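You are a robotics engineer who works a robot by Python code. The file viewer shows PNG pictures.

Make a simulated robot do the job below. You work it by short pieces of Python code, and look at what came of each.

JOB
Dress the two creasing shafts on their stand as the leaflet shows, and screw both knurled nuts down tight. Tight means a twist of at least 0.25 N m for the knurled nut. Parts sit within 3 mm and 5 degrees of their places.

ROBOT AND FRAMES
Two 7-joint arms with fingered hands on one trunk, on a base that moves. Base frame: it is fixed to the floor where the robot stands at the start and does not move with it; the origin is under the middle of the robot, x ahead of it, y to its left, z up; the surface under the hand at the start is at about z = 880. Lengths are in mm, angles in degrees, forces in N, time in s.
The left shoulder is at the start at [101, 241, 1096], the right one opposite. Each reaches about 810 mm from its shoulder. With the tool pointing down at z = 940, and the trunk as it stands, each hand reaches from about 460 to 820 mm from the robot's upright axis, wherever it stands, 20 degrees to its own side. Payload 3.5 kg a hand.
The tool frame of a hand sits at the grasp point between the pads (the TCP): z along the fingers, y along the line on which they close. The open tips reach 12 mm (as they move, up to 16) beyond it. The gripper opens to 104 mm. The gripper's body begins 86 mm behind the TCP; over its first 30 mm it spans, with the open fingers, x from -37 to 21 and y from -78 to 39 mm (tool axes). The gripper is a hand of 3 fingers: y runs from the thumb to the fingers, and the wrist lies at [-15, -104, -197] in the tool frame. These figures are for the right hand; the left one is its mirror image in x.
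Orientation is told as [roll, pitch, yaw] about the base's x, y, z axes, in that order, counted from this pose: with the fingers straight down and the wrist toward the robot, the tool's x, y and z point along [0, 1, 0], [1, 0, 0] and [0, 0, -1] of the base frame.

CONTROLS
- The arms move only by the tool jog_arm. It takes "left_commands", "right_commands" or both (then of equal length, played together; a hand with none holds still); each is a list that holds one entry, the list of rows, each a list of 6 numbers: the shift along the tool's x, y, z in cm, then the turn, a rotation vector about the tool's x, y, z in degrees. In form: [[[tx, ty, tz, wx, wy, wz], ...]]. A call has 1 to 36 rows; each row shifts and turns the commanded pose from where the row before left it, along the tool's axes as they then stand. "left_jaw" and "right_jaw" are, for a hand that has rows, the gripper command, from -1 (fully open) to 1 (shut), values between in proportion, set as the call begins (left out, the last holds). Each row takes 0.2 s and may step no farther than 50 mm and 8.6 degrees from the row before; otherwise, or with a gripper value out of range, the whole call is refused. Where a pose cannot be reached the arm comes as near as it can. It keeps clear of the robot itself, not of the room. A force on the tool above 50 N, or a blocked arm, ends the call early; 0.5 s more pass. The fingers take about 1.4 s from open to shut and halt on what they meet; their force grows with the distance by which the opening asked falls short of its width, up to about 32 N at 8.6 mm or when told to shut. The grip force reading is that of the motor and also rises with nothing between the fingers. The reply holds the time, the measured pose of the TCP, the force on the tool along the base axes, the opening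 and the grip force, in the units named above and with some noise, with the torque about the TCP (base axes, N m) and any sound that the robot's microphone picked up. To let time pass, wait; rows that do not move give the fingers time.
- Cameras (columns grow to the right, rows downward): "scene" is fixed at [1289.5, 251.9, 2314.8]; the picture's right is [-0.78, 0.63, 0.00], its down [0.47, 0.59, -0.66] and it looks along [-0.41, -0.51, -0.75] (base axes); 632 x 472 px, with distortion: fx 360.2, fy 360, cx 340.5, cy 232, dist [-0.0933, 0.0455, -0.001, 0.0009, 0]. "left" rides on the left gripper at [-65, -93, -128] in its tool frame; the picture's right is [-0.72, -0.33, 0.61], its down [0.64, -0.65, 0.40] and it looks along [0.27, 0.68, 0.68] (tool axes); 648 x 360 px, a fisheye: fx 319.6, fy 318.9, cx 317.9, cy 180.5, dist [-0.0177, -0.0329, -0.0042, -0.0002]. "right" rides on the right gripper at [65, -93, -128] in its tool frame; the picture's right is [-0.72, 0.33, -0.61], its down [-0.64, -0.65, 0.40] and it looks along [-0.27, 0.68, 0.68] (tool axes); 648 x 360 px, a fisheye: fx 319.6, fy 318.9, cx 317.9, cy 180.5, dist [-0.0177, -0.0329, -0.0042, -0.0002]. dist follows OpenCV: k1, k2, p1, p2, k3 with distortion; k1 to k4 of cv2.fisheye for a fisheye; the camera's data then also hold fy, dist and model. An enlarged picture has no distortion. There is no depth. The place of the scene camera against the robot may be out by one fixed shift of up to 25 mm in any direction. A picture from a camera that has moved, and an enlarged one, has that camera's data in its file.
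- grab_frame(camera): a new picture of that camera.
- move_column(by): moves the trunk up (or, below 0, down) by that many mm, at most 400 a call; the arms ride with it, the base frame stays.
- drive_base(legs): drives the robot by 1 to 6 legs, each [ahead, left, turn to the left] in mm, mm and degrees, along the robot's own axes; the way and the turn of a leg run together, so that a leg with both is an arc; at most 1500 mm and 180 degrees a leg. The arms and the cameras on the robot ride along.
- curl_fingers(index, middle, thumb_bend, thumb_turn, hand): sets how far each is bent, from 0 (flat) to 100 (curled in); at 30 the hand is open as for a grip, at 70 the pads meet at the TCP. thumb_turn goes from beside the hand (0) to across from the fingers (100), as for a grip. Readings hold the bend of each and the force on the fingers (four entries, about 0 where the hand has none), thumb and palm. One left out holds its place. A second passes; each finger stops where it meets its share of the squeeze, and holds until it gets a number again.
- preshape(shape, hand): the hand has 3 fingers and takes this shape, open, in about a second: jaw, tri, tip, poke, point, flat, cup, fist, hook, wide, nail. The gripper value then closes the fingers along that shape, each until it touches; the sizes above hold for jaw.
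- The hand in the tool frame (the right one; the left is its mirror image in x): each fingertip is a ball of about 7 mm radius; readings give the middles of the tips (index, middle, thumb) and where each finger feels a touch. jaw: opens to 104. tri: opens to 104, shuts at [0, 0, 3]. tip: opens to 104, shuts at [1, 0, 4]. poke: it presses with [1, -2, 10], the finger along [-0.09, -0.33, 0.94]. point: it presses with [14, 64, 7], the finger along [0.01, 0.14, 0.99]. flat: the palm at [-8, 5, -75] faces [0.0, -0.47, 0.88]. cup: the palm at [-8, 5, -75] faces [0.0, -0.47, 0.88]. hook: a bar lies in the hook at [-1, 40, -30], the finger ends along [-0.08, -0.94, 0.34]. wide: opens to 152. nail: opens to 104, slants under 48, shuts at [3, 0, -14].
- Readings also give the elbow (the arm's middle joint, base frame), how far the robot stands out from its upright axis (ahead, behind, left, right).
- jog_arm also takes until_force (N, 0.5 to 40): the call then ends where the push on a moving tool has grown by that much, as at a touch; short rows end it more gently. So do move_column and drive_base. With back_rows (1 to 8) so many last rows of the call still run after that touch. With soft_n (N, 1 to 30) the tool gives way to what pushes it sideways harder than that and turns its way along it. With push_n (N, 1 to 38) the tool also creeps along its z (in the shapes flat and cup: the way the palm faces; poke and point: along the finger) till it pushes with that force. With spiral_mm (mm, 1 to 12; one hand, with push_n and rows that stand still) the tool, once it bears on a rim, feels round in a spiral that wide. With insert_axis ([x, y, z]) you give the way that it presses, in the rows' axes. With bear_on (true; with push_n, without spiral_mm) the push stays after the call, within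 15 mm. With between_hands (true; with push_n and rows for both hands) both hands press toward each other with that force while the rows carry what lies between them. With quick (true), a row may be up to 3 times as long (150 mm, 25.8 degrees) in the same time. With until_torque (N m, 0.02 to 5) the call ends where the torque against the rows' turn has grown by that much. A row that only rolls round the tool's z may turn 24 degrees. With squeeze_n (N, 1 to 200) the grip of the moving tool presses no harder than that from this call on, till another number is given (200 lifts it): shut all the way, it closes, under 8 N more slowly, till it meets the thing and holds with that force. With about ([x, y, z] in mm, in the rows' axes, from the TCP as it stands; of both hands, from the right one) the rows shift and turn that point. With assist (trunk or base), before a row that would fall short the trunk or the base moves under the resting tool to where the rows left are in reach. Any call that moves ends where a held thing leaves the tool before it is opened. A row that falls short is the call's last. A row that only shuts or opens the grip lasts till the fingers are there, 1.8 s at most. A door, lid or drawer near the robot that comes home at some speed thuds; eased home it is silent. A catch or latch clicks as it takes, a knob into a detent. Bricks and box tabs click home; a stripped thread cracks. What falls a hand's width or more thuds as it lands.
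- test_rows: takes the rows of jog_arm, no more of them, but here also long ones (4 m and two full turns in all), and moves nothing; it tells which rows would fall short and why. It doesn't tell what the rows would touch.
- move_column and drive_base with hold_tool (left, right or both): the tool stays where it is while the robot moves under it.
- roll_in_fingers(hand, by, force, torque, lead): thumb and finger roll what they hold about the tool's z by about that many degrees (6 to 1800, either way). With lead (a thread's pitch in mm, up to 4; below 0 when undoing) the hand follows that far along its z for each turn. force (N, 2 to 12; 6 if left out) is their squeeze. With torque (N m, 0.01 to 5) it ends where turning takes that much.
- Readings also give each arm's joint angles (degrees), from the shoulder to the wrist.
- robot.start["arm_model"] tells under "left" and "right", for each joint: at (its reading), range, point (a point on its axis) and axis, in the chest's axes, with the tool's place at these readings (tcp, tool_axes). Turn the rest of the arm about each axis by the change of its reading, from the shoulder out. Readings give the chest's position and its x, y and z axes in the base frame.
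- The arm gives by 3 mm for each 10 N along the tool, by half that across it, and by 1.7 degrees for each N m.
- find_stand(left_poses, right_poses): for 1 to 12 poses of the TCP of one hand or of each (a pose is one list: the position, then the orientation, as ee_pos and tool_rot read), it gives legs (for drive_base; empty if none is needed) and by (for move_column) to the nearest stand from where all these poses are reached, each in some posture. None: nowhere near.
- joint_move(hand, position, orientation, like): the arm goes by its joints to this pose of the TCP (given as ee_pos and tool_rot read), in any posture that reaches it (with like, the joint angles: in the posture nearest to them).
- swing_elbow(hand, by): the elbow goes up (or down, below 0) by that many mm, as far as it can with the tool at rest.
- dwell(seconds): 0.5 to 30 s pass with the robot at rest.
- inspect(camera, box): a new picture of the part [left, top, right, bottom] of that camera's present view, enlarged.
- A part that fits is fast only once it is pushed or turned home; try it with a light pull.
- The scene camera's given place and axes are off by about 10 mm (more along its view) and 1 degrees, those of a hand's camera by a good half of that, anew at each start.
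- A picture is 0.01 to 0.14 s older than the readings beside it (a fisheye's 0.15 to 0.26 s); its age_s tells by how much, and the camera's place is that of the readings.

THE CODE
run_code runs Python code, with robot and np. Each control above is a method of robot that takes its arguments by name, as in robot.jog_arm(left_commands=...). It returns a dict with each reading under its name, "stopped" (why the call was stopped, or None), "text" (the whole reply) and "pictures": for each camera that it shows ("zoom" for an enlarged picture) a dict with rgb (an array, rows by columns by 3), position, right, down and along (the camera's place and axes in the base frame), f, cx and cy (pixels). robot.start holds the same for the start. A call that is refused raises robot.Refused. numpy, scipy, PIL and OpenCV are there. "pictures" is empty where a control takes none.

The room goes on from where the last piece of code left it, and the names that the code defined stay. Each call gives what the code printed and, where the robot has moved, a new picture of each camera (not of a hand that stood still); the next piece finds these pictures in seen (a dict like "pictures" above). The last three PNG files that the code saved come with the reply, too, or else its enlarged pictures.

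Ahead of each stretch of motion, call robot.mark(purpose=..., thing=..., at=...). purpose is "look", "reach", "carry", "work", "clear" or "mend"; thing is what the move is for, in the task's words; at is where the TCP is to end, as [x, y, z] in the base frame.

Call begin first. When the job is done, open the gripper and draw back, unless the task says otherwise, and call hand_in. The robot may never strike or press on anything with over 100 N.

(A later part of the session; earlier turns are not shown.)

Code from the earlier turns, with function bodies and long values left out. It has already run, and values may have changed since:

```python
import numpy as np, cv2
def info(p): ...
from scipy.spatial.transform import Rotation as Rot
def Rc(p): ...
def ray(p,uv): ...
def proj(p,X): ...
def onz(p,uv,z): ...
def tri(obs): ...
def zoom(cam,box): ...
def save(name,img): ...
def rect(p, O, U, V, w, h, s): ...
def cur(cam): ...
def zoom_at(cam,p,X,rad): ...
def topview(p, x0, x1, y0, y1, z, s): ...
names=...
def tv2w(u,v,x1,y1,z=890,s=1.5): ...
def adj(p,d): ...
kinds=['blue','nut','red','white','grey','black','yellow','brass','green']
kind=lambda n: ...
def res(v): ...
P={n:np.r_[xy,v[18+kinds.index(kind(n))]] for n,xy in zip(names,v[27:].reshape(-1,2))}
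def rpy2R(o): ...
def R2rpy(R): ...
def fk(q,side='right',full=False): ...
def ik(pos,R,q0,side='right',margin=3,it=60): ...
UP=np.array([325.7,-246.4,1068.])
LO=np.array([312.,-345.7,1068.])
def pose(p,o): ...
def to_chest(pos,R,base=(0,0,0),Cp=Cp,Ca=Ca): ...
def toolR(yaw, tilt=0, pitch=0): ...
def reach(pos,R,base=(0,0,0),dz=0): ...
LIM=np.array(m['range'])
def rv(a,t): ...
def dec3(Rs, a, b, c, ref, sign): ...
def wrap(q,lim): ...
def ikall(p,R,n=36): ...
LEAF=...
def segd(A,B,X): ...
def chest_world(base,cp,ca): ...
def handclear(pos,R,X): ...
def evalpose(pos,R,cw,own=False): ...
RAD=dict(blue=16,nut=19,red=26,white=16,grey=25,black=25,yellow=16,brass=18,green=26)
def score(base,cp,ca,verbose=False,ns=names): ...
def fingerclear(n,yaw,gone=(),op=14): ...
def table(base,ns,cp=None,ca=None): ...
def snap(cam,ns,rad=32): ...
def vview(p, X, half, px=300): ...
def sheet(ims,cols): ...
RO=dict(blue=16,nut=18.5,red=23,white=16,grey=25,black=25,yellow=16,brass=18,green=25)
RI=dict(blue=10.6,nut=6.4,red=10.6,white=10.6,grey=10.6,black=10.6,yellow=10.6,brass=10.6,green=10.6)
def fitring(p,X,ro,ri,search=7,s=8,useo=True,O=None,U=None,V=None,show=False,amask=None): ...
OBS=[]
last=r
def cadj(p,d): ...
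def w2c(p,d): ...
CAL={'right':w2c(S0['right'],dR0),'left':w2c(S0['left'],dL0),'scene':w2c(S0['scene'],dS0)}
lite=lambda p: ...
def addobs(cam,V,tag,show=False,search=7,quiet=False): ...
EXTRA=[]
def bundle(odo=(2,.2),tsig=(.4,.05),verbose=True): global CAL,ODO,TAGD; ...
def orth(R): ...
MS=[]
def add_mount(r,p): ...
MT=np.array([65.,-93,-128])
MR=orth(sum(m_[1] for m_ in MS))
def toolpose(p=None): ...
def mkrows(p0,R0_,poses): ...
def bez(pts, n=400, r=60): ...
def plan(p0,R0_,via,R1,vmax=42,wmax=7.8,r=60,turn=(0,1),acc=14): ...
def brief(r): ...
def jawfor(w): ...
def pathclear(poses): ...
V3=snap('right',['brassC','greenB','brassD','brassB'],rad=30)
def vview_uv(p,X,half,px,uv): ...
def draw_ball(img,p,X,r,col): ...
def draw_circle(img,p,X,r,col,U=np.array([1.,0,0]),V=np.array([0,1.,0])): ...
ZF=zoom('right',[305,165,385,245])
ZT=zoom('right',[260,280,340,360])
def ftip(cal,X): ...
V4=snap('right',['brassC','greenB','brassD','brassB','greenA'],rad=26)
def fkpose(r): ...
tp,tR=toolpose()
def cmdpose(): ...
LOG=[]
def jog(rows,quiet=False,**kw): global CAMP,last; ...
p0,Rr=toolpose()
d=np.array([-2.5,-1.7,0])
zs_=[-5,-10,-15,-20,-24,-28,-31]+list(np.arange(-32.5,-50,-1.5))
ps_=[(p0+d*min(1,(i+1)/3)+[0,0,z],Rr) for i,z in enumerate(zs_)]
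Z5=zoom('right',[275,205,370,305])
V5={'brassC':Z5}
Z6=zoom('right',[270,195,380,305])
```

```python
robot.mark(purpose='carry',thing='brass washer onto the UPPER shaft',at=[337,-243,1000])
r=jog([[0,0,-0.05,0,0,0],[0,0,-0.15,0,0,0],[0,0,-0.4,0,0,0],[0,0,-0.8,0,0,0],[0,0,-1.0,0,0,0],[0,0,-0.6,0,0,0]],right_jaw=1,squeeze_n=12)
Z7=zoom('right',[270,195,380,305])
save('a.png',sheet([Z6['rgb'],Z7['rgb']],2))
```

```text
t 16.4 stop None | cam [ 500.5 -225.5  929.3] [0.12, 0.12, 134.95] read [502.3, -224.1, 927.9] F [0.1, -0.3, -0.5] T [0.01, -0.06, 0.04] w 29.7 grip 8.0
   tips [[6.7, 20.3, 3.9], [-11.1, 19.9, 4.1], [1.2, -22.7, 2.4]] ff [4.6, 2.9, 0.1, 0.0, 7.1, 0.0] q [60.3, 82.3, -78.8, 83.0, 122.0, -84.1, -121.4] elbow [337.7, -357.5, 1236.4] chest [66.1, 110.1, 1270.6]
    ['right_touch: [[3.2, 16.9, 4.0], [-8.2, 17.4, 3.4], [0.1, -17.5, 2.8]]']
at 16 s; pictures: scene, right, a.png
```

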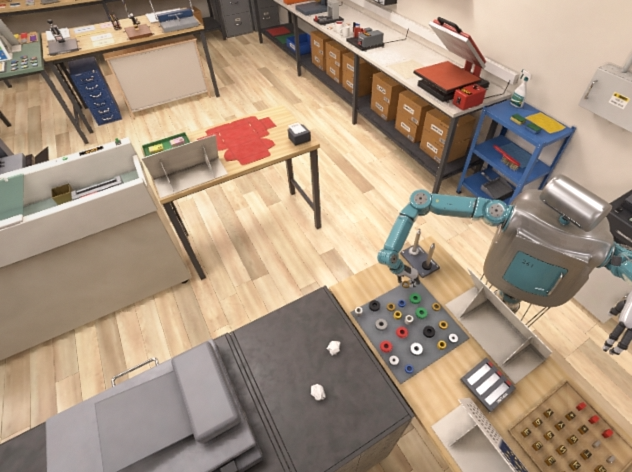

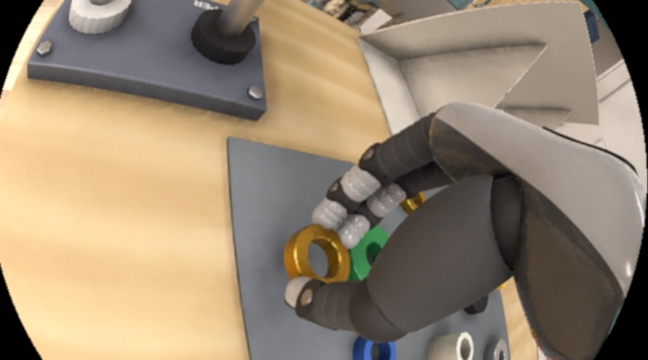

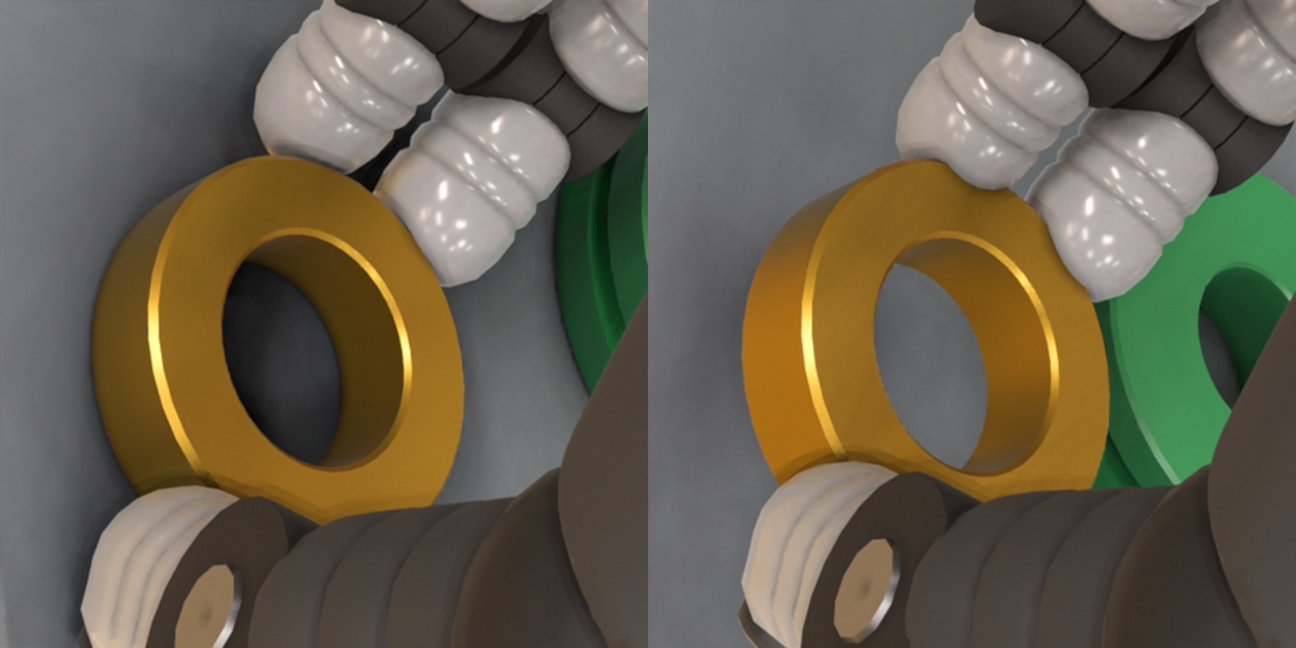

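```python
def radres(cal,X):
    out=[]
    for o in OBS:
        if o.get('dist') is not None:
            q=cadj(o['p'],cal['right']); out.append((np.linalg.norm(X[o['n']]-q['position'])-o['dist'])/1.5)
    out.append((X['brassA'][2]-894.5)/1.0)
    return np.array(out)
# distance from the apparent size, for the close views
for tag,V,ns in (('R3',V3,['brassC','greenB']),('R4',V4,['brassC']),('R5',V5,['brassC'])):
    for n in ns:
        q=cadj(V[n],CAL['right']); C,rad,rms,_=fitring(q,P[n],RO[kind(n)],RI[kind(n)])
        for o in OBS:
            if o['tag']==tag and o['n']==n: o['dist']=np.linalg.norm(C-q['position'])*RO[kind(n)]/rad[1]; print(tag,n,rad,np.linalg.norm(C-q['position']),o['dist'])
EXTRA[:]=[ftip,radres]
bundle(tsig=(1,.12)); print(MR@CAL['right'][:3])
def toolcam(z):
    # the picture z, with its camera placed in the tool frame
    q=dict(z); q['position']=MT.copy(); q['right'],q['down'],q['along']=MR[:,0],MR[:,1],MR[:,2]
    return cadj(q,CAL['right'])
def inhand(z,k,ztop,x0=(-2.5,0),show=True,search=6):
    q=toolcam(z); C,rad,rms,vis=fitring(q,[x0[0],x0[1],ztop],RO[k],RI[k],search=search,show=show)
    return C,rad,rms,vis
ims=[]
for z in (Z5,Z6,Z7):
    for zt in (0,2):
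        C,rad,rms,vis=inhand(z,'brass',zt); print(zt,C.round(2),rad.round(2),round(rms,2))
    ims.append(vis)
save('a.png',sheet(ims,3))
```

```text
R3 brassC [10.5294183  17.65841494] 333.607268700624 340.06058049938486
R3 greenB [10.36359    24.78985506] 358.09827501187993 361.13389343204716
R4 brassC [10.45404998 17.99571806] 195.44804991272935 195.4945552383368
R5 brassC [10.6431593  18.39573762] 164.46810826133694 160.92999417232195
cost 46.1 {'R1': np.float64(0.1), 'L1': np.float64(0.11), 'R2': np.float64(0.11), 'L2': np.float64(0.11), 'S': np.float64(0.07), 'R0': np.float64(0.55), 'L0': np.float64(0.59), 'R3': np.float64(0.14), 'S2': np.float64(0.05), 'R4': np.float64(0.13), 'R5': np.float64(0.05)}
right [-3.43 -3.   10.9   0.32 -0.18 -0.4 ]
left [-3.68  1.73  3.55  0.23  0.4  -0.21]
scene [  9.56  23.92 -26.61  -0.11   0.14  -0.3 ]
sd right [0.71 0.8  1.12 0.15 0.13 0.16] sd h 0.87 sd xy [1.23 1.17] odo [-0.13  0.91 -0.03]
{'blue': 896.7, 'nut': 902.3, 'red': 898.9, 'white': 915.0, 'grey': 900.9, 'black': 900.0, 'yellow': 904.9, 'brass': 894.5, 'green': 898.7}
{'L0': [0.26, 0.12, -0.21, -0.09, 0.1, -0.0], 'L1': [-0.2, 0.07, 0.46, 0.02, -0.02, -0.07], 'L2': [-0.41, -0.01, 0.1, 0.09, -0.03, 0.05], 'R0': [0.09, 0.47, 0.7, -0.07, 0.0, 0.06], 'R1': [-0.33, 0.1, 0.0, 0.01, -0.04, -0.06], 'R2': [0.46, 0.24, 0.1, 0.1, 0.02, -0.13], 'R3': [0.63, -0.72, -0.5, -0.05, 0.18, 0.13], 'R4': [-0.05, -0.17, 0.68, 0.04, -0.09, -0.05], 'R5': [-0.55, 0.57, -0.11, -0.02, -0.02, 0.01]}
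{'blueA': [762.1, 58.5], 'nutA': [786.9, -4.7], 'redA': [769.1, -69.1], 'whiteA': [755.8, -260.8], 'greyA': [717.7, -155.3], 'greyB': [679.9, 18.7], 'redB': [672.6, -72.4], 'blackA': [677.4, -242.6], 'yellowA': [631.5, -142.6], 'whiteB': [611.4, -93.4], 'brassA': [623.6, -192.1], 'yellowB': [585.8, 74.6], 'blackB': [580.6, -1.5], 'blueB': [573.5, -174.4], 'greenA': [540.2, -84.6], 'greenB': [508.1, -153.3], 'nutB': [525.4, 85.0], 'brassB': [507.3, 15.7], 'brassC': [501.7, -221.1], 'brassD': [463.7, -63.8]} [ 336.4 -242.7 1069.6] [ 322.7 -342.5 1069. ]
[1.4512395  8.28060478 8.29516353]
0 [-2.26  0.93  0.  ] [10.52 18.18] 0.05
2 [-3.41  2.36  2.  ] [10.7  18.48] 0.05
0 [-1.78 -1.49  0.  ] [10.5  18.19] 0.04
2 [-2.91 -0.09  2.  ] [10.67 18.48] 0.05
0 [-1.98 -1.71  0.  ] [10.38 17.87] 0.1
2 [-3.13 -0.32  2.  ] [10.55 18.17] 0.09
at 16 s; pictures: a.png
```

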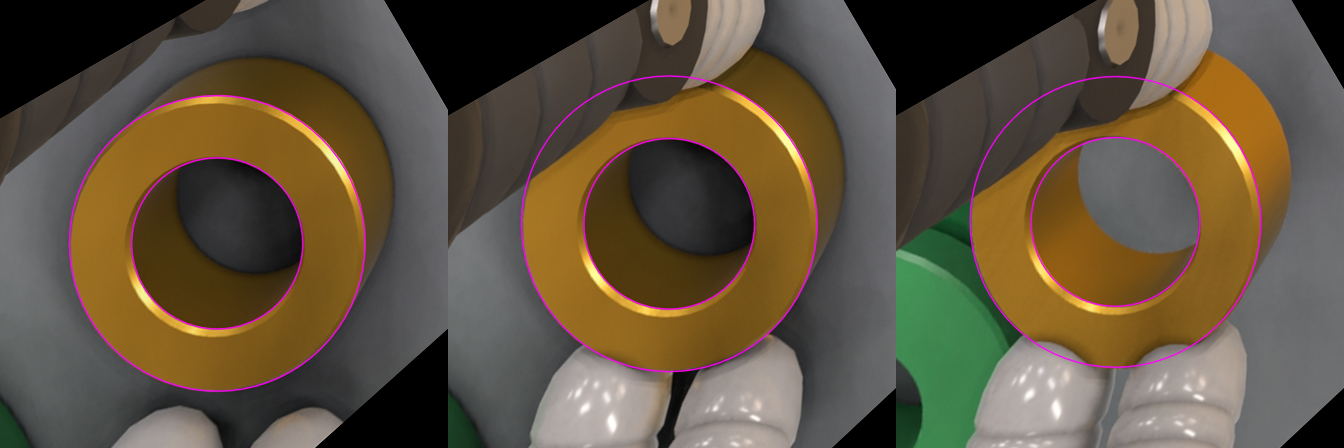

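```python
def heldclear(poses,rad,bot=12):
    best=1e9
    for p,R in poses:
        for S in (UP,LO):
            dh=np.linalg.norm(p[:2]-S[:2])-max(rad,40)-10; dz=p[2]-bot-S[2]
            best=min(best,max(dh,dz) if min(dh,dz)<0 else np.hypot(dh,dz))
    return best
SHF=np.vstack([np.linspace(S-[0,0,170],S,18) for S in (UP,LO)])
OFF=np.array([-2.8,-0.3,0]); RU=toolR(112)
p0,Rr=toolpose(); tgt=UP-RU@OFF+[0,0,50]
ps_=plan(p0,Rr,[np.r_[p0[:2]+(tgt[:2]-p0[:2])*.15,1140],np.r_[tgt[:2],1140],tgt],RU,r=[110,30],vmax=38)
rows=mkrows(p0,Rr,ps_); print(len(rows),pathclear(ps_),heldclear(ps_,18)); t_=robot.test_rows(right_commands=[rows]); print(t_['text'])
assert t_['text'].startswith('every row')
r=jog(rows); print(cmdpose(),tgt)
Z8=zoom('right',[270,195,380,305]); C,rad,rms,vis=inhand(Z8,'brass',2); print(C.round(2),rad.round(2))
pc=cadj(CAMP,CAL['right']); T6={k:zoom_at('right',pc,S-[0,0,5],18) for k,S in (('UP',UP),)}
im=T6['UP']['rgb'].copy(); q=cadj(T6['UP'],CAL['right']); draw_circle(im,q,UP,5,(0,255,0))
save('a.png',sheet([Z8['rgb'],im],2))
```

```text
12 (np.float64(137.27825947800025), np.float64(29.269323482473695)) 38.0
every row is in reach
right fingertips at the last pose, as now bent (base frame): [[321.0, -224.0, 1112.0], [337.0, -218.0, 1112.0], [342.0, -263.0, 1113.0]]
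t 19.5 stop None | cam [ 333.  -241.6 1118.5] [-0.18, 0.08, 112.07] read [334.7, -241.5, 1116.2] F [0.5, -0.5, -0.6] T [0.02, 0.05, -0.02] w 28.7 grip 8.4
   tips [[6.0, 19.9, 4.7], [-11.1, 19.9, 4.1], [0.2, -23.2, 3.3]] ff [4.7, 2.8, 0.0, 0.0, 7.5, 0.0] q [78.5, 129.8, -73.6, 125.9, 137.3, -89.2, -94.3] elbow [115.5, -398.0, 1321.3] chest [66.8, 111.8, 1269.7]
    ['right_touch: [[2.9, 15.7, 4.3], [-9.6, 17.0, 4.2], [-0.2, -17.4, 3.2]]']
[ 334.54075649 -241.25826938 1116.59258463] [ 333.68602746 -243.47496101 1119.60833374]
[-3.18 -0.44  2.  ] [10.59 18.16]
at 20 s; pictures: scene, right, a.png
```

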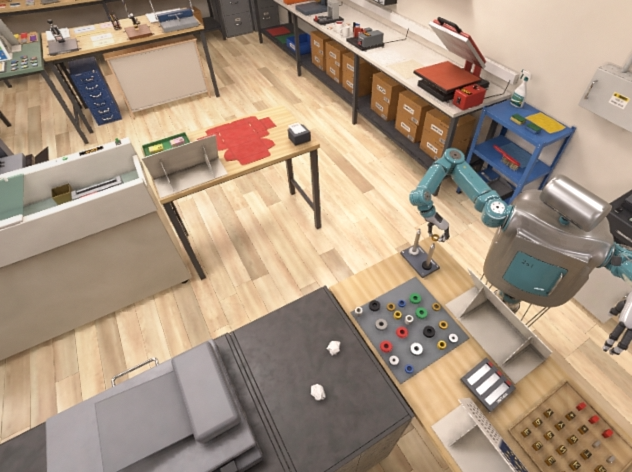

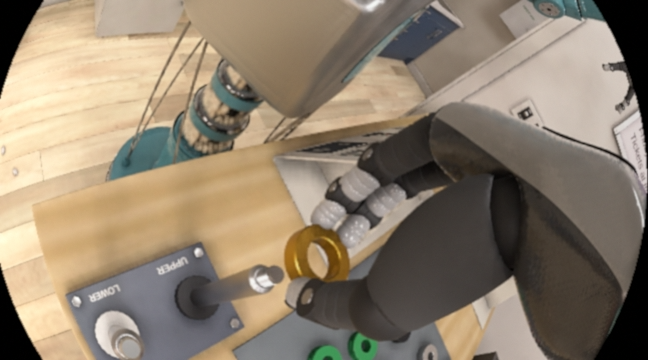

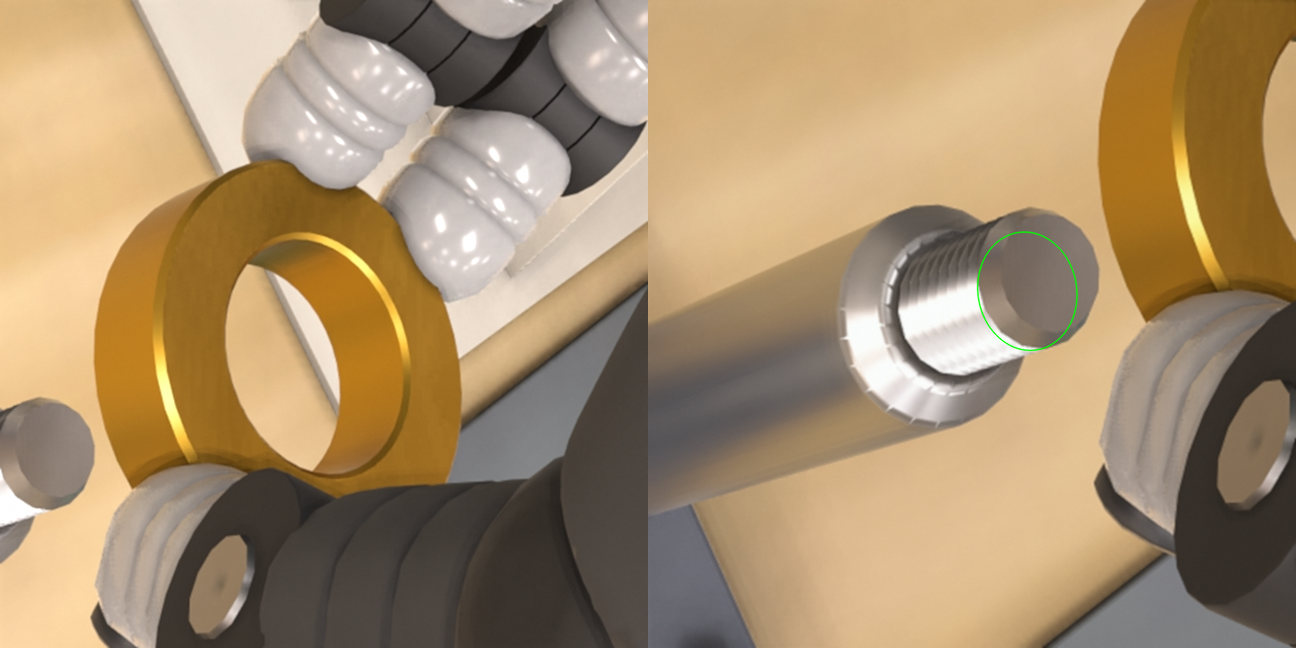

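```python
SC=cur('scene'); SCc=cadj(SC,CAL['scene'])
def scenezoom(X,half=20):
    uv=proj(SCc,X)[0]; return zoom('scene',[uv[0]-half*1.34,uv[1]-half,uv[0]+half*1.34,uv[1]+half])
zs8=scenezoom(UP+[0,0,25]); qs=cadj(zs8,CAL['scene'])
tp,tR=toolpose(CAMP)
Cs,rad,rms,vis1=fitring(qs,tp+tR@[-3.2,-.4,2],18,10.5,search=6,show=True); print('ring by scene',Cs.round(2),rad,rms)
Ts,rad,rms,vis2=fitring(qs,UP,5.3,5.3,search=2,useo=False,show=True); print('tip by scene',Ts.round(2),rad,rms)
q=cadj(T6['UP'],CAL['right']); X=onz(q,[[1050-648,274]],UP[2])[0]
Th,rad,rms,vis3=fitring(q,X,5,5,search=1,s=16,useo=False,show=True); print('tip by hand',Th.round(2),rad,rms)
Ch=tp+tR@C; print('ring by hand',Ch.round(2))
def latoff(c1,A1,B1,c2,A2,B2):
    # offset B-A in xy, from the parts across each line of sight
    M=[];b=[]
    for c,A,B in ((c1,A1,B1),(c2,A2,B2)):
        d=(A-c)[:2]; d/=np.linalg.norm(d); n=np.array([-d[1],d[0]]); M.append(n); b.append(n@(B-A)[:2])
    return np.linalg.solve(M,b),np.round(b,2)
print('shaft minus ring',latoff(qs['position'],Cs,Ts,q['position'],Ch,Th))
save('a.png',sheet([zs8['rgb'],vis1,vis2,vis3],2))
print(np.array([m_[0] for m_ in MS]).round(1))
```

```text
ring by scene [ 336.12 -243.71 1116.49] [10.63913225 18.21750503] 0.12421230187333698
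tip by scene [ 335.7  -243.15 1069.61] [4.91455407] 0.07446021966340188
tip by hand [ 336.49 -239.84 1069.61] [5.06775545] 0.03829746559070912
ring by hand [ 336.14 -240.81 1116.49]
shaft minus ring (array([0.35857889, 0.98615197]), array([-0.69, -0.04]))
[[  64.7  -94.2 -129.9]
 [  66.3  -94.5 -126.4]
 [  66.2  -93.5 -128.5]
 [  66.3  -93.  -129.6]
 [  67.3  -92.  -129.1]
 [  67.4  -92.  -128.9]
 [  67.   -93.1 -129.3]
 [  66.6  -92.8 -130. ]]
at 20 s; pictures: a.png
```

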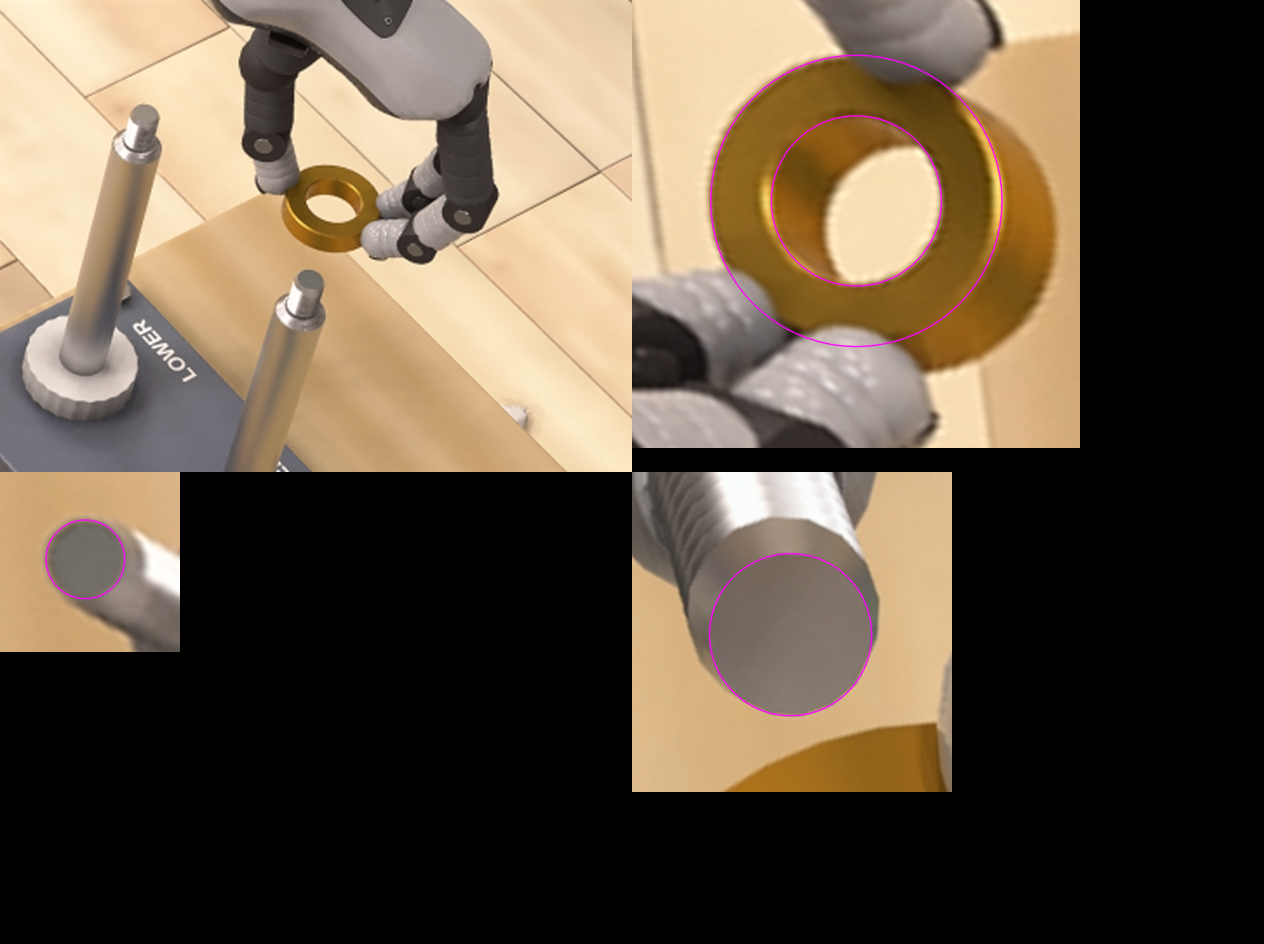

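```python
p0,Rr=toolpose(CAMP); d=np.array([.35,1.0,0]); D=(p0[2]-1069.6)+67
n=int(np.ceil(D/5)); ps_=[(p0+d*min(1,(i+1)/3)+[0,0,-D*(i+1)/n],toolR(112)) for i in range(n)]
r=jog(mkrows(p0,Rr,ps_),until_force=7)
z=scenezoom(UP+[0,0,-40],24); Z9=zoom('right',[270,150,420,305])
save('a.png',sheet([z['rgb'],Z9['rgb']],2))
```

```text
t 24.8 stop None | cam [ 333.7 -242.  1000.8] [-0.12, 0.1, 111.8] read [335.4, -239.0, 1000.7] F [1.6, 0.8, -0.1] T [0.02, 0.03, 0.02] w 28.4 grip 8.1
   tips [[6.0, 19.9, 4.7], [-11.1, 19.9, 4.1], [0.2, -23.2, 3.3]] ff [4.8, 4.0, 0.0, 0.1, 8.6, 0.0] q [76.8, 124.6, -96.7, 125.3, 125.2, -70.8, -104.0] elbow [140.5, -403.7, 1311.9] chest [67.0, 111.7, 1269.7]
    ['right_touch: [[3.9, 16.2, 4.3], [-8.5, 16.7, 3.9], [0.0, -17.8, 3.1]]']
at 25 s; pictures: scene, right, a.png
```

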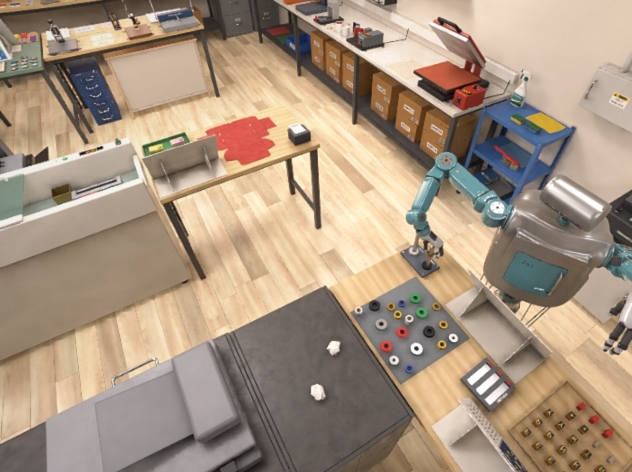

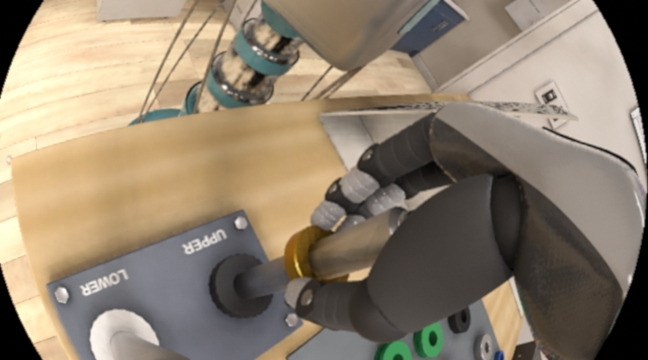

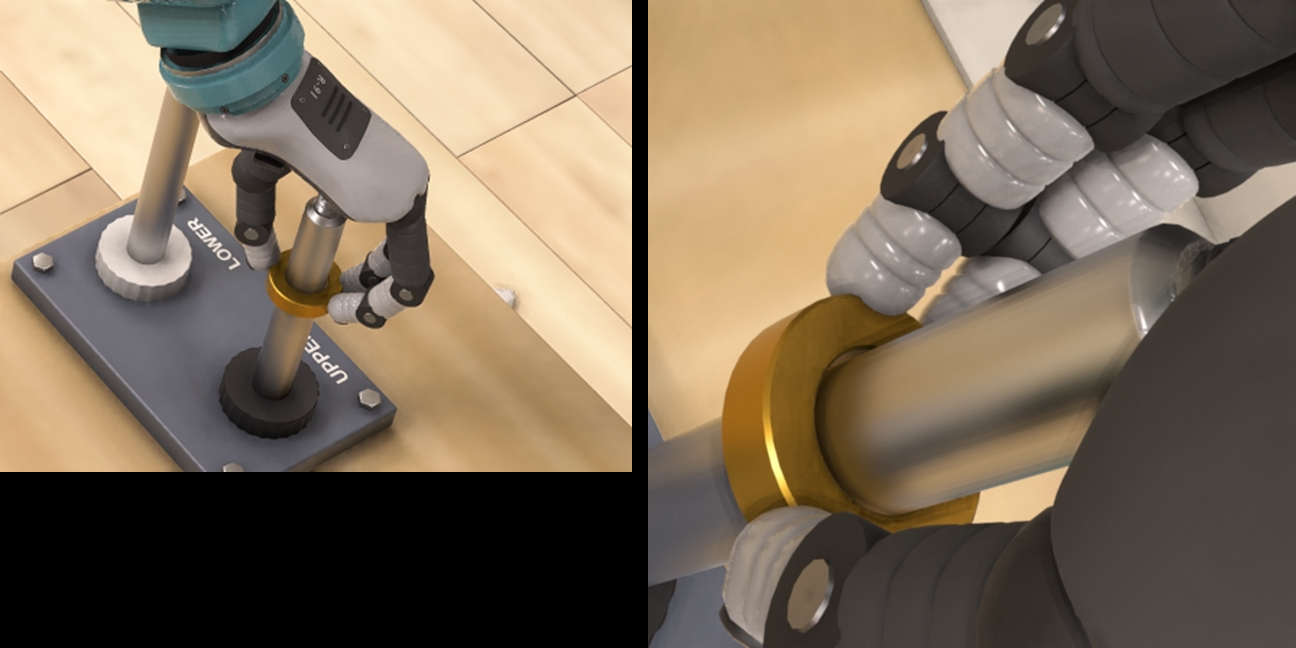

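```python
q=toolcam(Z9)
for uv,x in (((264,152),14),((398,22),15),((162,595),9)):
    d=ray(q,uv)[0]; print((q['position']+d*(x-q['position'][0])/d[0]).round(1))
q=toolcam(ZF)
for uv,x in (((287,78),14),):
    d=ray(q,uv)[0]; print('open 52',(q['position']+d*(x-q['position'][0])/d[0]).round(1))
q=toolcam(ZT); d=ray(q,(980-648,278))[0]; print('thumb open 52',(q['position']+d*(9-q['position'][0])/d[0]).round(1))
SHOT={'UP':[(np.array(last['right_ee_pos']),toolpose(CAMP)[0],cmdpose(),last['right_ft_force'])]}; print(SHOT)
robot.mark(purpose='clear',thing='brass washer on the UPPER shaft',at=[334,-242,1110])
r=jog([[0,0,0,0,0,0],[0,0,0,0,0,0]],right_jaw=jawfor(52))
z=scenezoom(UP+[0,0,-90],24); Z9=zoom('right',[190,200,350,340])
save('a.png',sheet([z['rgb'],Z9['rgb']],2))
```

```text
[14.  30.1 -9.2]
[ 15.   41.4 -32.1]
[  9.  -35.  -18.8]
open 52 [ 14.   41.6 -10.6]
thumb open 52 [  9.  -44.2 -19.8]
{'UP': [(array([ 335.4, -239. , 1000.7]), array([ 333.73860084, -242.01864704, 1000.77371182]), array([ 334.51610947, -240.25961581, 1001.37402192]), [1.6, 0.8, -0.1])]}
t 26.4 stop None | cam [ 333.5 -241.9 1001.1] [-0.15, 0.12, 111.8] read [335.1, -238.9, 1001.0] F [0.5, 0.4, -0.8] T [0.01, -0.01, 0.02] w 51.8 grip 0.0
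   tips [[6.4, 32.9, 4.5], [-11.1, 32.1, 3.4], [0.6, -35.1, 3.0]] ff [0.0, 0.0, 0.1, 0.1, 0.0, 0.0] q [76.8, 124.6, -96.6, 125.3, 125.2, -70.8, -104.0] elbow [140.5, -403.7, 1311.9] chest [66.8, 111.8, 1269.7]
    ['right_mean force: [0.51, 0.07, 0.02]']
at 26 s; pictures: scene, right, a.png
```

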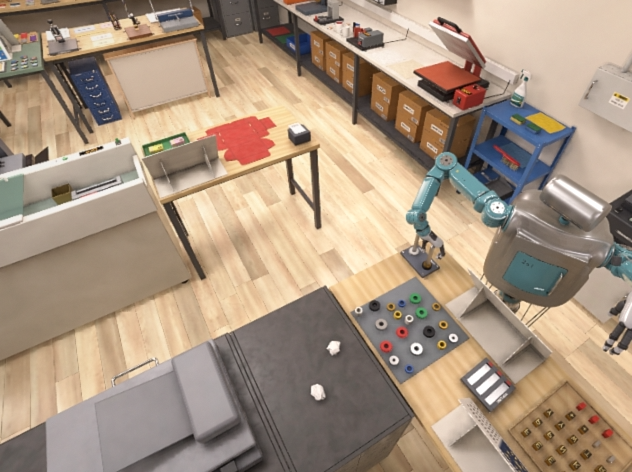

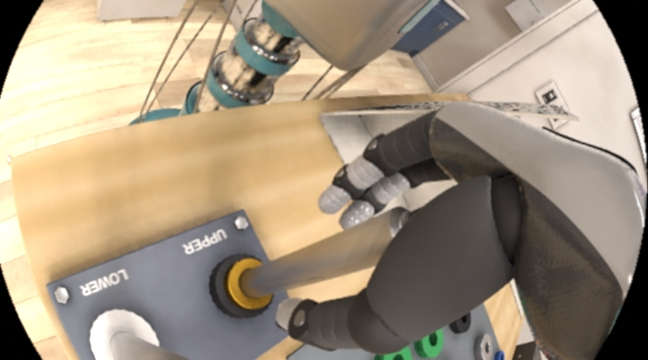

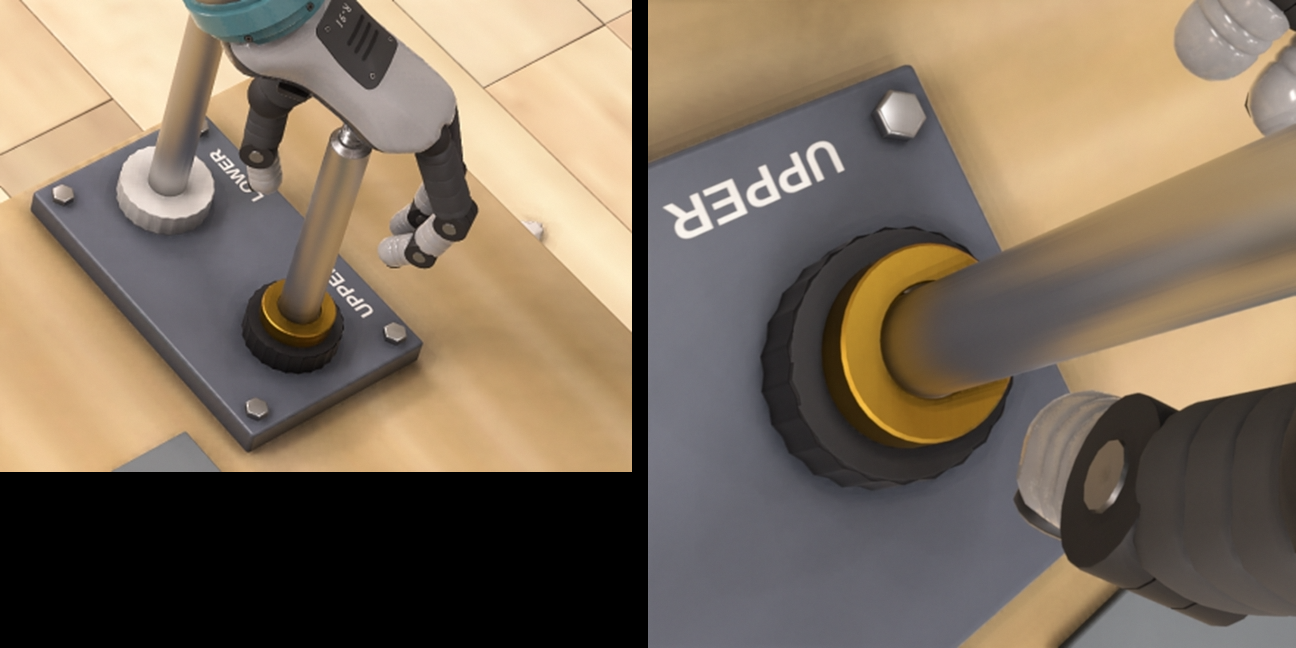

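```python
MAT=884.
HT=dict(brass=10,blue=12,red=14,green=14,black=16,grey=16,nut=18,yellow=20,white=30)
RAD.update(red=25,green=25,nut=19)
GZ=dict(brass=896.6,blue=897.2,red=896.8,green=897.5,black=898,grey=898,nut=899,yellow=902,white=908)
OPEN={k:2*RAD[k]+8 for k in kinds}
def fingerpts(w):
    yt=w/2+6.8; out=[]
    for x in (6,-11):
        out+=[(np.linspace([x,yt,4],[x,yt+9,-10],5),np.linspace(8,9.5,5)),(np.linspace([x,yt+9,-10],[x,yt+21,-32],5),np.full(5,10))]
    out+=[(np.linspace([0,-yt-1.5,3],[0,-yt-11,-19],6),np.linspace(8.5,10.5,6))]
    return np.vstack([o[0] for o in out]),np.concatenate([o[1] for o in out])
def pickpos(n,yaw): return np.r_[P[n][:2]+[1,1]-(toolR(yaw)@[-2.8,-.3,0])[:2],GZ[kind(n)]]
def fclear(n,yaw,gone):
    X,rr=fingerpts(OPEN[kind(n)]); X=pickpos(n,yaw)-[1,1,0]+X@toolR(yaw).T; best=99
    for k in names:
        if k==n or k in gone: continue
        dh=np.maximum(0,np.linalg.norm(X[:,:2]-P[k][:2],axis=1)-RAD[kind(k)]); dz=np.maximum(0,X[:,2]-MAT-HT[kind(k)])
        best=min(best,(np.hypot(dh,dz)-rr).min())
    return best
def cw_now(): return np.array(last['chest position']),orth(np.array(last['chest axes'])).T
def options(n,gone,yaws=range(0,151,10)):
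    s_=''
    for y in yaws:
        pos=pickpos(n,y); R=toolR(y); e=evalpose(pos,R,cw_now())
        if e is None: continue
        rr=e[0]; top=rr[rr[:,2]>rr[:,2].max()-40]; f=fclear(n,y,gone)
        s_+=f" {y}:[j{top[:,0].max():.0f} c{min(top[:,1].min(),handclear(pos,R,LEAF)):.0f} f{f:.0f}]"
    return s_
order=['brassC','brassD','blackB','greyA','whiteB','whiteA','redB','greenB','blueB','blueA','greenA','redA','yellowA','yellowB','blackA','greyB','brassB','brassA','nutB','nutA']
for i,n in enumerate(order[1:],1): print(n,options(n,order[:i]))
print('brassA early',options('brassA',order[:1]))
```

```text
brassD  0:[j5 c-18 f8] 10:[j5 c-4 f9] 20:[j6 c15 f13] 30:[j0 c-28 f18] 40:[j6 c-8 f24] 50:[j5 c-1 f26] 60:[j8 c17 f27] 70:[j6 c20 f26] 80:[j13 c15 f26] 90:[j28 c30 f29] 100:[j31 c26 f32] 110:[j34 c24 f30] 120:[j1 c23 f29] 130:[j5 c24 f23] 140:[j8 c27 f18] 150:[j10 c32 f14]
blackB  0:[j17 c57 f11] 10:[j19 c63 f14] 20:[j22 c71 f19] 30:[j27 c67 f22] 40:[j4 c50 f21] 50:[j4 c49 f14] 60:[j8 c63 f8] 70:[j10 c75 f5] 80:[j10 c82 f5] 90:[j9 c81 f5] 100:[j12 c64 f5] 110:[j14 c62 f8] 120:[j15 c43 f13] 130:[j17 c42 f15] 140:[j20 c40 f11] 150:[j23 c59 f8]
greyA  0:[j18 c69 f18] 10:[j20 c55 f20] 20:[j19 c56 f25] 30:[j18 c58 f25] 40:[j20 c60 f22] 50:[j22 c48 f21] 60:[j29 c41 f20] 70:[j34 c38 f19]
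whiteB  0:[j5 c50 f5] 10:[j7 c61 f5] 20:[j11 c73 f6] 30:[j10 c85 f5] 40:[j10 c92 f5] 50:[j9 c92 f6] 60:[j8 c93 f9] 70:[j14 c78 f12] 80:[j13 c77 f10] 90:[j20 c60 f6] 100:[j17 c58 f3] 110:[j13 c56 f1] 120:[j13 c53 f0] 130:[j16 c38 f1] 140:[j29 c35 f4] 150:[j24 c89 f8]
whiteA  0:[j27 c59 f18] 10:[j32 c65 f20] 20:[j34 c62 f23] 30:[j35 c61 f27]
redB  0:[j8 c73 f18] 10:[j10 c81 f17] 20:[j9 c82 f18] 30:[j8 c82 f21] 40:[j15 c68 f19] 50:[j18 c68 f14] 60:[j20 c52 f12] 70:[j19 c51 f12] 80:[j18 c49 f12] 90:[j24 c35 f12] 100:[j23 c25 f12] 110:[j26 c18 f14]
greenB  0:[j10 c10 f4] 10:[j10 c29 f7] 20:[j9 c36 f12] 30:[j4 c38 f7] 40:[j4 c47 f2] 50:[j7 c60 f0] 60:[j4 c76 f1] 70:[j3 c85 f1] 80:[j30 c45 f0] 90:[j44 c22 f3] 100:[j39 c81 f7] 110:[j38 c88 f13] 120:[j38 c44 f20] 130:[j20 c60 f19] 140:[j7 c74 f13] 150:[j12 c72 f8]
blueB  0:[j10 c66 f-3] 10:[j9 c81 f-1] 20:[j9 c90 f2] 30:[j8 c98 f5] 40:[j8 c102 f3] 50:[j7 c105 f4] 60:[j12 c89 f7] 70:[j12 c90 f12] 80:[j13 c73 f18] 90:[j10 c72 f24] 100:[j7 c71 f23] 110:[j4 c69 f18] 120:[j20 c80 f12] 130:[j32 c101 f8] 140:[j30 c100 f3] 150:[j26 c28 f0]
blueA  0:[j21 c25 f27] 10:[j21 c28 f26] 20:[j23 c30 f23] 30:[j26 c32 f22] 40:[j29 c20 f23] 50:[j38 c10 f26] 60:[j24 c-10 f28]
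greenA  0:[j18 c53 f40] 10:[j4 c15 f47] 20:[j5 c18 f54] 30:[j8 c33 f62] 40:[j11 c49 f63] 50:[j10 c64 f55] 60:[j9 c78 f48] 70:[j9 c88 f42] 80:[j8 c89 f37] 90:[j5 c88 f34] 100:[j2 c87 f33] 110:[j32 c98 f34] 120:[j16 c94 f33] 130:[j18 c92 f35] 140:[j20 c92 f38] 150:[j20 c48 f37]
redA  0:[j25 c42 f32] 10:[j27 c43 f25] 20:[j30 c43 f18] 30:[j21 c42 f10] 40:[j38 c19 f3] 50:[j35 c16 f-3]
yellowA  0:[j10 c83 f28] 10:[j9 c89 f25] 20:[j9 c91 f21] 30:[j8 c93 f16] 40:[j7 c95 f11] 50:[j13 c81 f7] 60:[j12 c81 f3] 70:[j18 c65 f-0] 80:[j17 c65 f-2] 90:[j16 c65 f-2] 100:[j20 c50 f-1] 110:[j26 c37 f2] 120:[j28 c39 f5] 130:[j24 c35 f10] 140:[j19 c32 f14]
yellowB  0:[j18 c54 f3] 10:[j18 c59 f5] 20:[j19 c66 f8] 30:[j22 c72 f12] 40:[j12 c82 f17] 50:[j15 c83 f22] 60:[j19 c83 f28] 70:[j10 c66 f33] 80:[j14 c59 f32] 90:[j6 c68 f27] 100:[j7 c75 f22] 110:[j21 c56 f17] 120:[j22 c35 f12] 130:[j13 c34 f7] 140:[j16 c32 f3] 150:[j29 c15 f1]
blackA  0:[j12 c84 f24] 10:[j17 c71 f30] 20:[j16 c76 f37] 30:[j15 c80 f43] 40:[j14 c84 f49] 50:[j19 c74 f46] 60:[j25 c67 f40] 70:[j27 c69 f33] 80:[j20 c53 f27]
greyB  0:[j14 c61 f32] 10:[j14 c69 f35] 20:[j16 c60 f39] 30:[j7 c71 f46] 40:[j10 c76 f53] 50:[j13 c60 f60] 60:[j18 c42 f68] 70:[j21 c43 f76] 80:[j18 c42 f82] 90:[j20 c27 f83] 100:[j28 c14 f76] 110:[j19 c1 f68]
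brassB  0:[j12 c2 f34] 10:[j13 c6 f28] 20:[j16 c13 f22] 30:[j17 c5 f15] 40:[j19 c-2 f10] 50:[j21 c8 f6] 60:[j21 c25 f4] 70:[j8 c35 f5] 80:[j5 c49 f5] 90:[j4 c46 f4] 100:[j7 c55 f6] 110:[j11 c62 f10] 120:[j14 c57 f15] 130:[j17 c51 f22] 140:[j19 c45 f28] 150:[j20 c40 f35]
brassA  0:[j8 c90 f99] 10:[j8 c94 f99] 20:[j7 c98 f99] 30:[j13 c85 f99] 40:[j12 c88 f99] 50:[j17 c73 f99] 60:[j16 c75 f99] 70:[j15 c76 f99] 80:[j14 c77 f99] 90:[j21 c62 f99] 100:[j18 c63 f99] 110:[j20 c53 f99] 120:[j27 c49 f99] 130:[j21 c47 f99]
nutB  0:[j8 c4 f99] 10:[j17 c12 f99] 20:[j19 c19 f99] 30:[j21 c28 f99] 40:[j11 c38 f99] 50:[j15 c40 f99] 60:[j19 c33 f99] 70:[j23 c35 f99] 80:[j14 c45 f99] 90:[j18 c60 f99] 100:[j9 c57 f99] 110:[j13 c64 f99] 120:[j16 c70 f99] 130:[j19 c73 f99] 140:[j20 c56 f99] 150:[j12 c55 f99]
nutA  0:[j27 c34 f99] 10:[j28 c35 f99] 20:[j30 c24 f99] 30:[j34 c24 f99] 40:[j34 c6 f99] 50:[j15 c13 f99]
brassA early  0:[j8 c90 f-1] 10:[j8 c94 f3] 20:[j7 c98 f8] 30:[j13 c85 f5] 40:[j12 c88 f-2] 50:[j17 c73 f-7] 60:[j16 c75 f-9] 70:[j15 c76 f-9] 80:[j14 c77 f-9] 90:[j21 c62 f-9] 100:[j18 c63 f-9] 110:[j20 c53 f-7] 120:[j27 c49 f-2] 130:[j21 c47 f-2]
at 26 s; pictures: none, as the robot has not moved
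```

```python
def simarm(q,poses):
    C,Rw=cw_now(); out=[]; q=np.array(q,float)
    for p,R in poses:
        q,e=ik(Rw.T@(p-C),Rw.T@R,q,margin=1,it=12); pts=fk(q,full=True)[2]
        S_,E,W=[Rw@pts[i]+C for i in (1,3,5)]
        cl=(min(segd(S_,E,LEAF)-52,segd(E,W,LEAF)-48),min(segd(S_,E,SHF)-62,segd(E,W,SHF)-58))
        out.append((q,E,cl,e,np.minimum(q-LIM[:,0],LIM[:,1]-q).min()))
    return out
def line(p0,R0_,p1,R1,n=12):
    w=Rot.from_matrix(R1@R0_.T).as_rotvec(); return [(p0+(p1-p0)*t,Rot.from_rotvec(w*t).as_matrix()@R0_) for t in np.linspace(0,1,n+1)[1:]]
seq=[([125.9,41.8,-60.3,84,82.3,-115.1,39.4],[563,19,1429],22),([78,91.1,-70.4,92.4,126.7,-102.7,-102],[494,-225,1090],130),([58.3,79.3,-81,79.2,122.3,-80.9,-124.5],[502,-224,896],135),([78.5,129.8,-73.6,125.9,137.3,-89.2,-94.3],[334.5,-241,1116],112),([76.8,124.6,-96.7,125.3,125.2,-70.8,-104],[334.5,-241,1001],112)]
for a,b in zip(seq[:-1],seq[1:]):
    o=simarm(a[0],line(np.array(a[1],float),toolR(a[2]),np.array(b[1],float),toolR(b[2])))[-1]; print(o[0].round(0),b[0],o[1].round())
KEY='right fingertips at the last pose, as now bent (base frame)'
def tr(d): 
    r=robot.test_rows(right_commands=[[list(map(float,d))+[0,0,0]]]); return np.array(r[KEY]).mean(0),r['text'].startswith('every')
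def cmdrot():
    cols=[]
    for ax,sg,L in ((0,-1,20),(2,-1,20)):
        v=[]
        for dd in (0,.033,.067):
            d=np.full(3,dd); a,ok=tr(d); d[ax]+=sg*L; b,ok2=tr(d); v.append((b-a)/(sg*L*10)); assert ok and ok2
        cols.append(np.mean(v,0))
    return orth(np.c_[cols[0],np.cross(cols[1],cols[0]),cols[1]])
CR=cmdrot(); print(R2rpy(CR).round(2),last['right_tool_rot'])
def cmdpose():
    tips=np.array(last['right_fingertips']).mean(0)
    return np.mean([tr([d,d,d])[0]-CR@(tips+d*10) for d in (0,.033,.067)],0)
CP=cmdpose(); print(CP)
```

```text
[  72.   92.  -64.   93.  127. -102. -102.] [78, 91.1, -70.4, 92.4, 126.7, -102.7, -102] [ 305. -377. 1273.]
[  62.   80.  -85.   79.  123.  -80. -125.] [58.3, 79.3, -81, 79.2, 122.3, -80.9, -124.5] [ 347. -349. 1225.]
[  67.  132.  -70.  126.  141.  -84. -101.] [78.5, 129.8, -73.6, 125.9, 137.3, -89.2, -94.3] [ 117. -387. 1361.]
[  78.  125.  -97.  125.  125.  -72. -104.] [76.8, 124.6, -96.7, 125.3, 125.2, -70.8, -104] [ 140. -403. 1308.]
[  0.     0.   111.86] [-0.2, 0.2, 111.7]
[ 334.87616183 -239.83300629 1000.96666667]
at 26 s; pictures: scene
```

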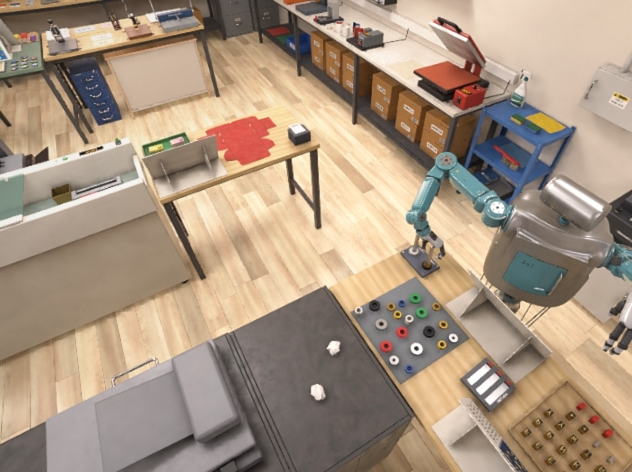

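```python
def fingclear(poses,w,X):
    F,rr=fingerpts(w); best=1e9
    for p,R in poses:
        G=p+F@R.T; best=min(best,(np.linalg.norm(G[:,None]-X[None],axis=2).min(1)-rr).min())
    return best
def dense(poses,k=3):
    out=[]; pp=[(CP,CR)]+poses
    for a,b in zip(pp[:-1],pp[1:]): out+=line(a[0],a[1],b[0],b[1],k)
    return out
def check(ps_,w=None):
    rows=mkrows(CP,CR,ps_); o=simarm(last['right_joint angles'],ps_); dp=dense(ps_); w=last['right_width'] if w is None else w
    c=dict(n=len(rows),arm_leaf=min(a[2][0] for a in o),arm_shaft=min(a[2][1] for a in o),ikerr=max(a[3] for a in o),jm=min(a[4] for a in o),
       hand_leaf=min(handclear(p,R,LEAF) for p,R in dp),fing_shaft=fingclear(dp,w,SHF)-10)
    t_=robot.test_rows(right_commands=[rows])['text']; c={k:round(float(v)) for k,v in c.items()}
    print(c,o[-1][1].round(),t_.split('\n')[0]); return rows,c,t_.startswith('every')
def run(ps_,quiet=False,**kw):
    global CP,CR
    r=jog(mkrows(CP,CR,ps_),quiet=quiet,**kw)
    if r['stopped']: CP=cmdpose()
    else: CP,CR=ps_[-1][0].copy(),ps_[-1][1].copy()
    return r
def safe(ps_,w=None,lim=10):
    rows,c,ok=check(ps_,w)
    assert ok and c['arm_leaf']>lim and c['arm_shaft']>lim and c['hand_leaf']>lim and c['fing_shaft']>2, 'path not clear'
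HOV=dict(brass=932,blue=934,red=936,green=936,black=938,grey=938,nut=940,yellow=942,white=952)
def plan_topart(n,yaw,top=1128,mid=None):
    g=pickpos(n,yaw); h=np.r_[g[:2],HOV[kind(n)]]; d=h[:2]-CP[:2]; L=np.linalg.norm(d)
    via=[np.r_[CP[:2],top],np.r_[CP[:2]+d/L*min(95,L*.55),top]]+([] if mid is None else [mid])+[h+[0,0,45],h]
    ps_=plan(CP,CR,via,toolR(yaw),r=[32]+[80]*(len(via)-3)+[45],turn=(.22,.9))
    return ps_
ps_=plan_topart('brassD',100); rows,c,ok=check(ps_,OPEN['brass']); print(np.array([p for p,R in ps_]).round())
```

```text
{'n': 14, 'arm_leaf': 124, 'arm_shaft': 80, 'ikerr': 0, 'jm': 16, 'hand_leaf': 37, 'fing_shaft': 9} [ 330. -362. 1238.] every row is in reach
[[ 335. -240. 1014.]
 [ 335. -240. 1040.]
 [ 335. -240. 1078.]
 [ 338. -236. 1116.]
 [ 358. -207. 1128.]
 [ 380. -177. 1122.]
 [ 399. -150. 1102.]
 [ 415. -128. 1075.]
 [ 430. -108. 1045.]
 [ 444.  -88. 1015.]
 [ 455.  -72.  985.]
 [ 461.  -65.  959.]
 [ 462.  -63.  941.]
 [ 462.  -63.  932.]]
at 26 s; pictures: scene
```

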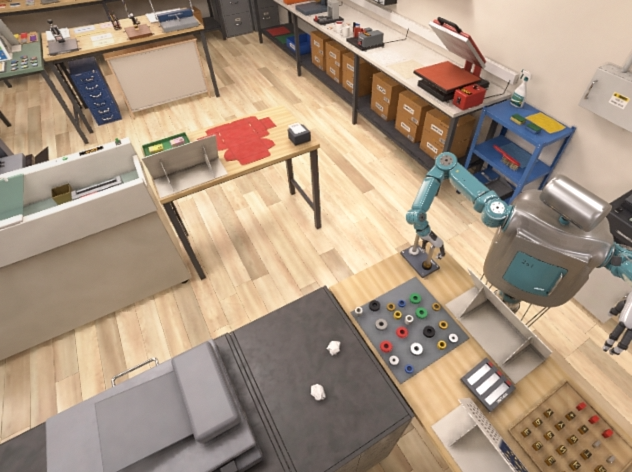

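```python
def seepart(n,show=True):
    k=kind(n); zt=CP[2]-(MAT+HT[k]); q0=toolcam(CAMP); X=CR.T@(P[n]+[1,1,0]-CP); X[2]=zt
    z=zoom_at('right',q0,X,RAD[k]+8); C,rad,rms,vis=inhand(z,k,zt,X[:2],search=7)
    W=CP+CR@C; print(n,'in tool',C.round(1),'rad',rad.round(2),round(rms,2),'world',W[:2].round(1),'vs map',(W-P[n])[:2].round(1))
    return W,rad,rms,vis
robot.mark(purpose='reach',thing='brass washer for the LOWER shaft',at=pickpos('brassD',100).round().tolist())
r=run(ps_); print(cmdpose(),CP)
W,rad,rms,vis=seepart('brassD'); save('a.png',vis)
```

```text
t 29.6 stop None | cam [459.3 -64.2 933.4] [-0.0, 0.02, 100.0] read [461.7, -63.7, 931.7] F [-0.4, -0.8, 0.0] T [0.02, 0.01, -0.01] w 51.9 grip 0.1
   tips [[6.4, 32.9, 4.5], [-11.1, 32.1, 3.4], [0.6, -35.1, 3.0]] ff [0.0, 0.1, 0.0, 0.0, 0.0, 0.1] q [57.4, 84.0, -79.3, 116.5, 109.3, -45.4, -63.3] elbow [331.9, -361.6, 1237.0] chest [65.9, 110.1, 1272.2]
[461.99316377 -62.98962297 931.96666667] [461.84334589 -62.98917032 932.        ]
brassD in tool [-4.  -3.5 38. ] rad [10.44 18.01] 0.05 world [466.4 -65.7] vs map [ 2.7 -1.9]
at 30 s; pictures: scene, right, a.png
```

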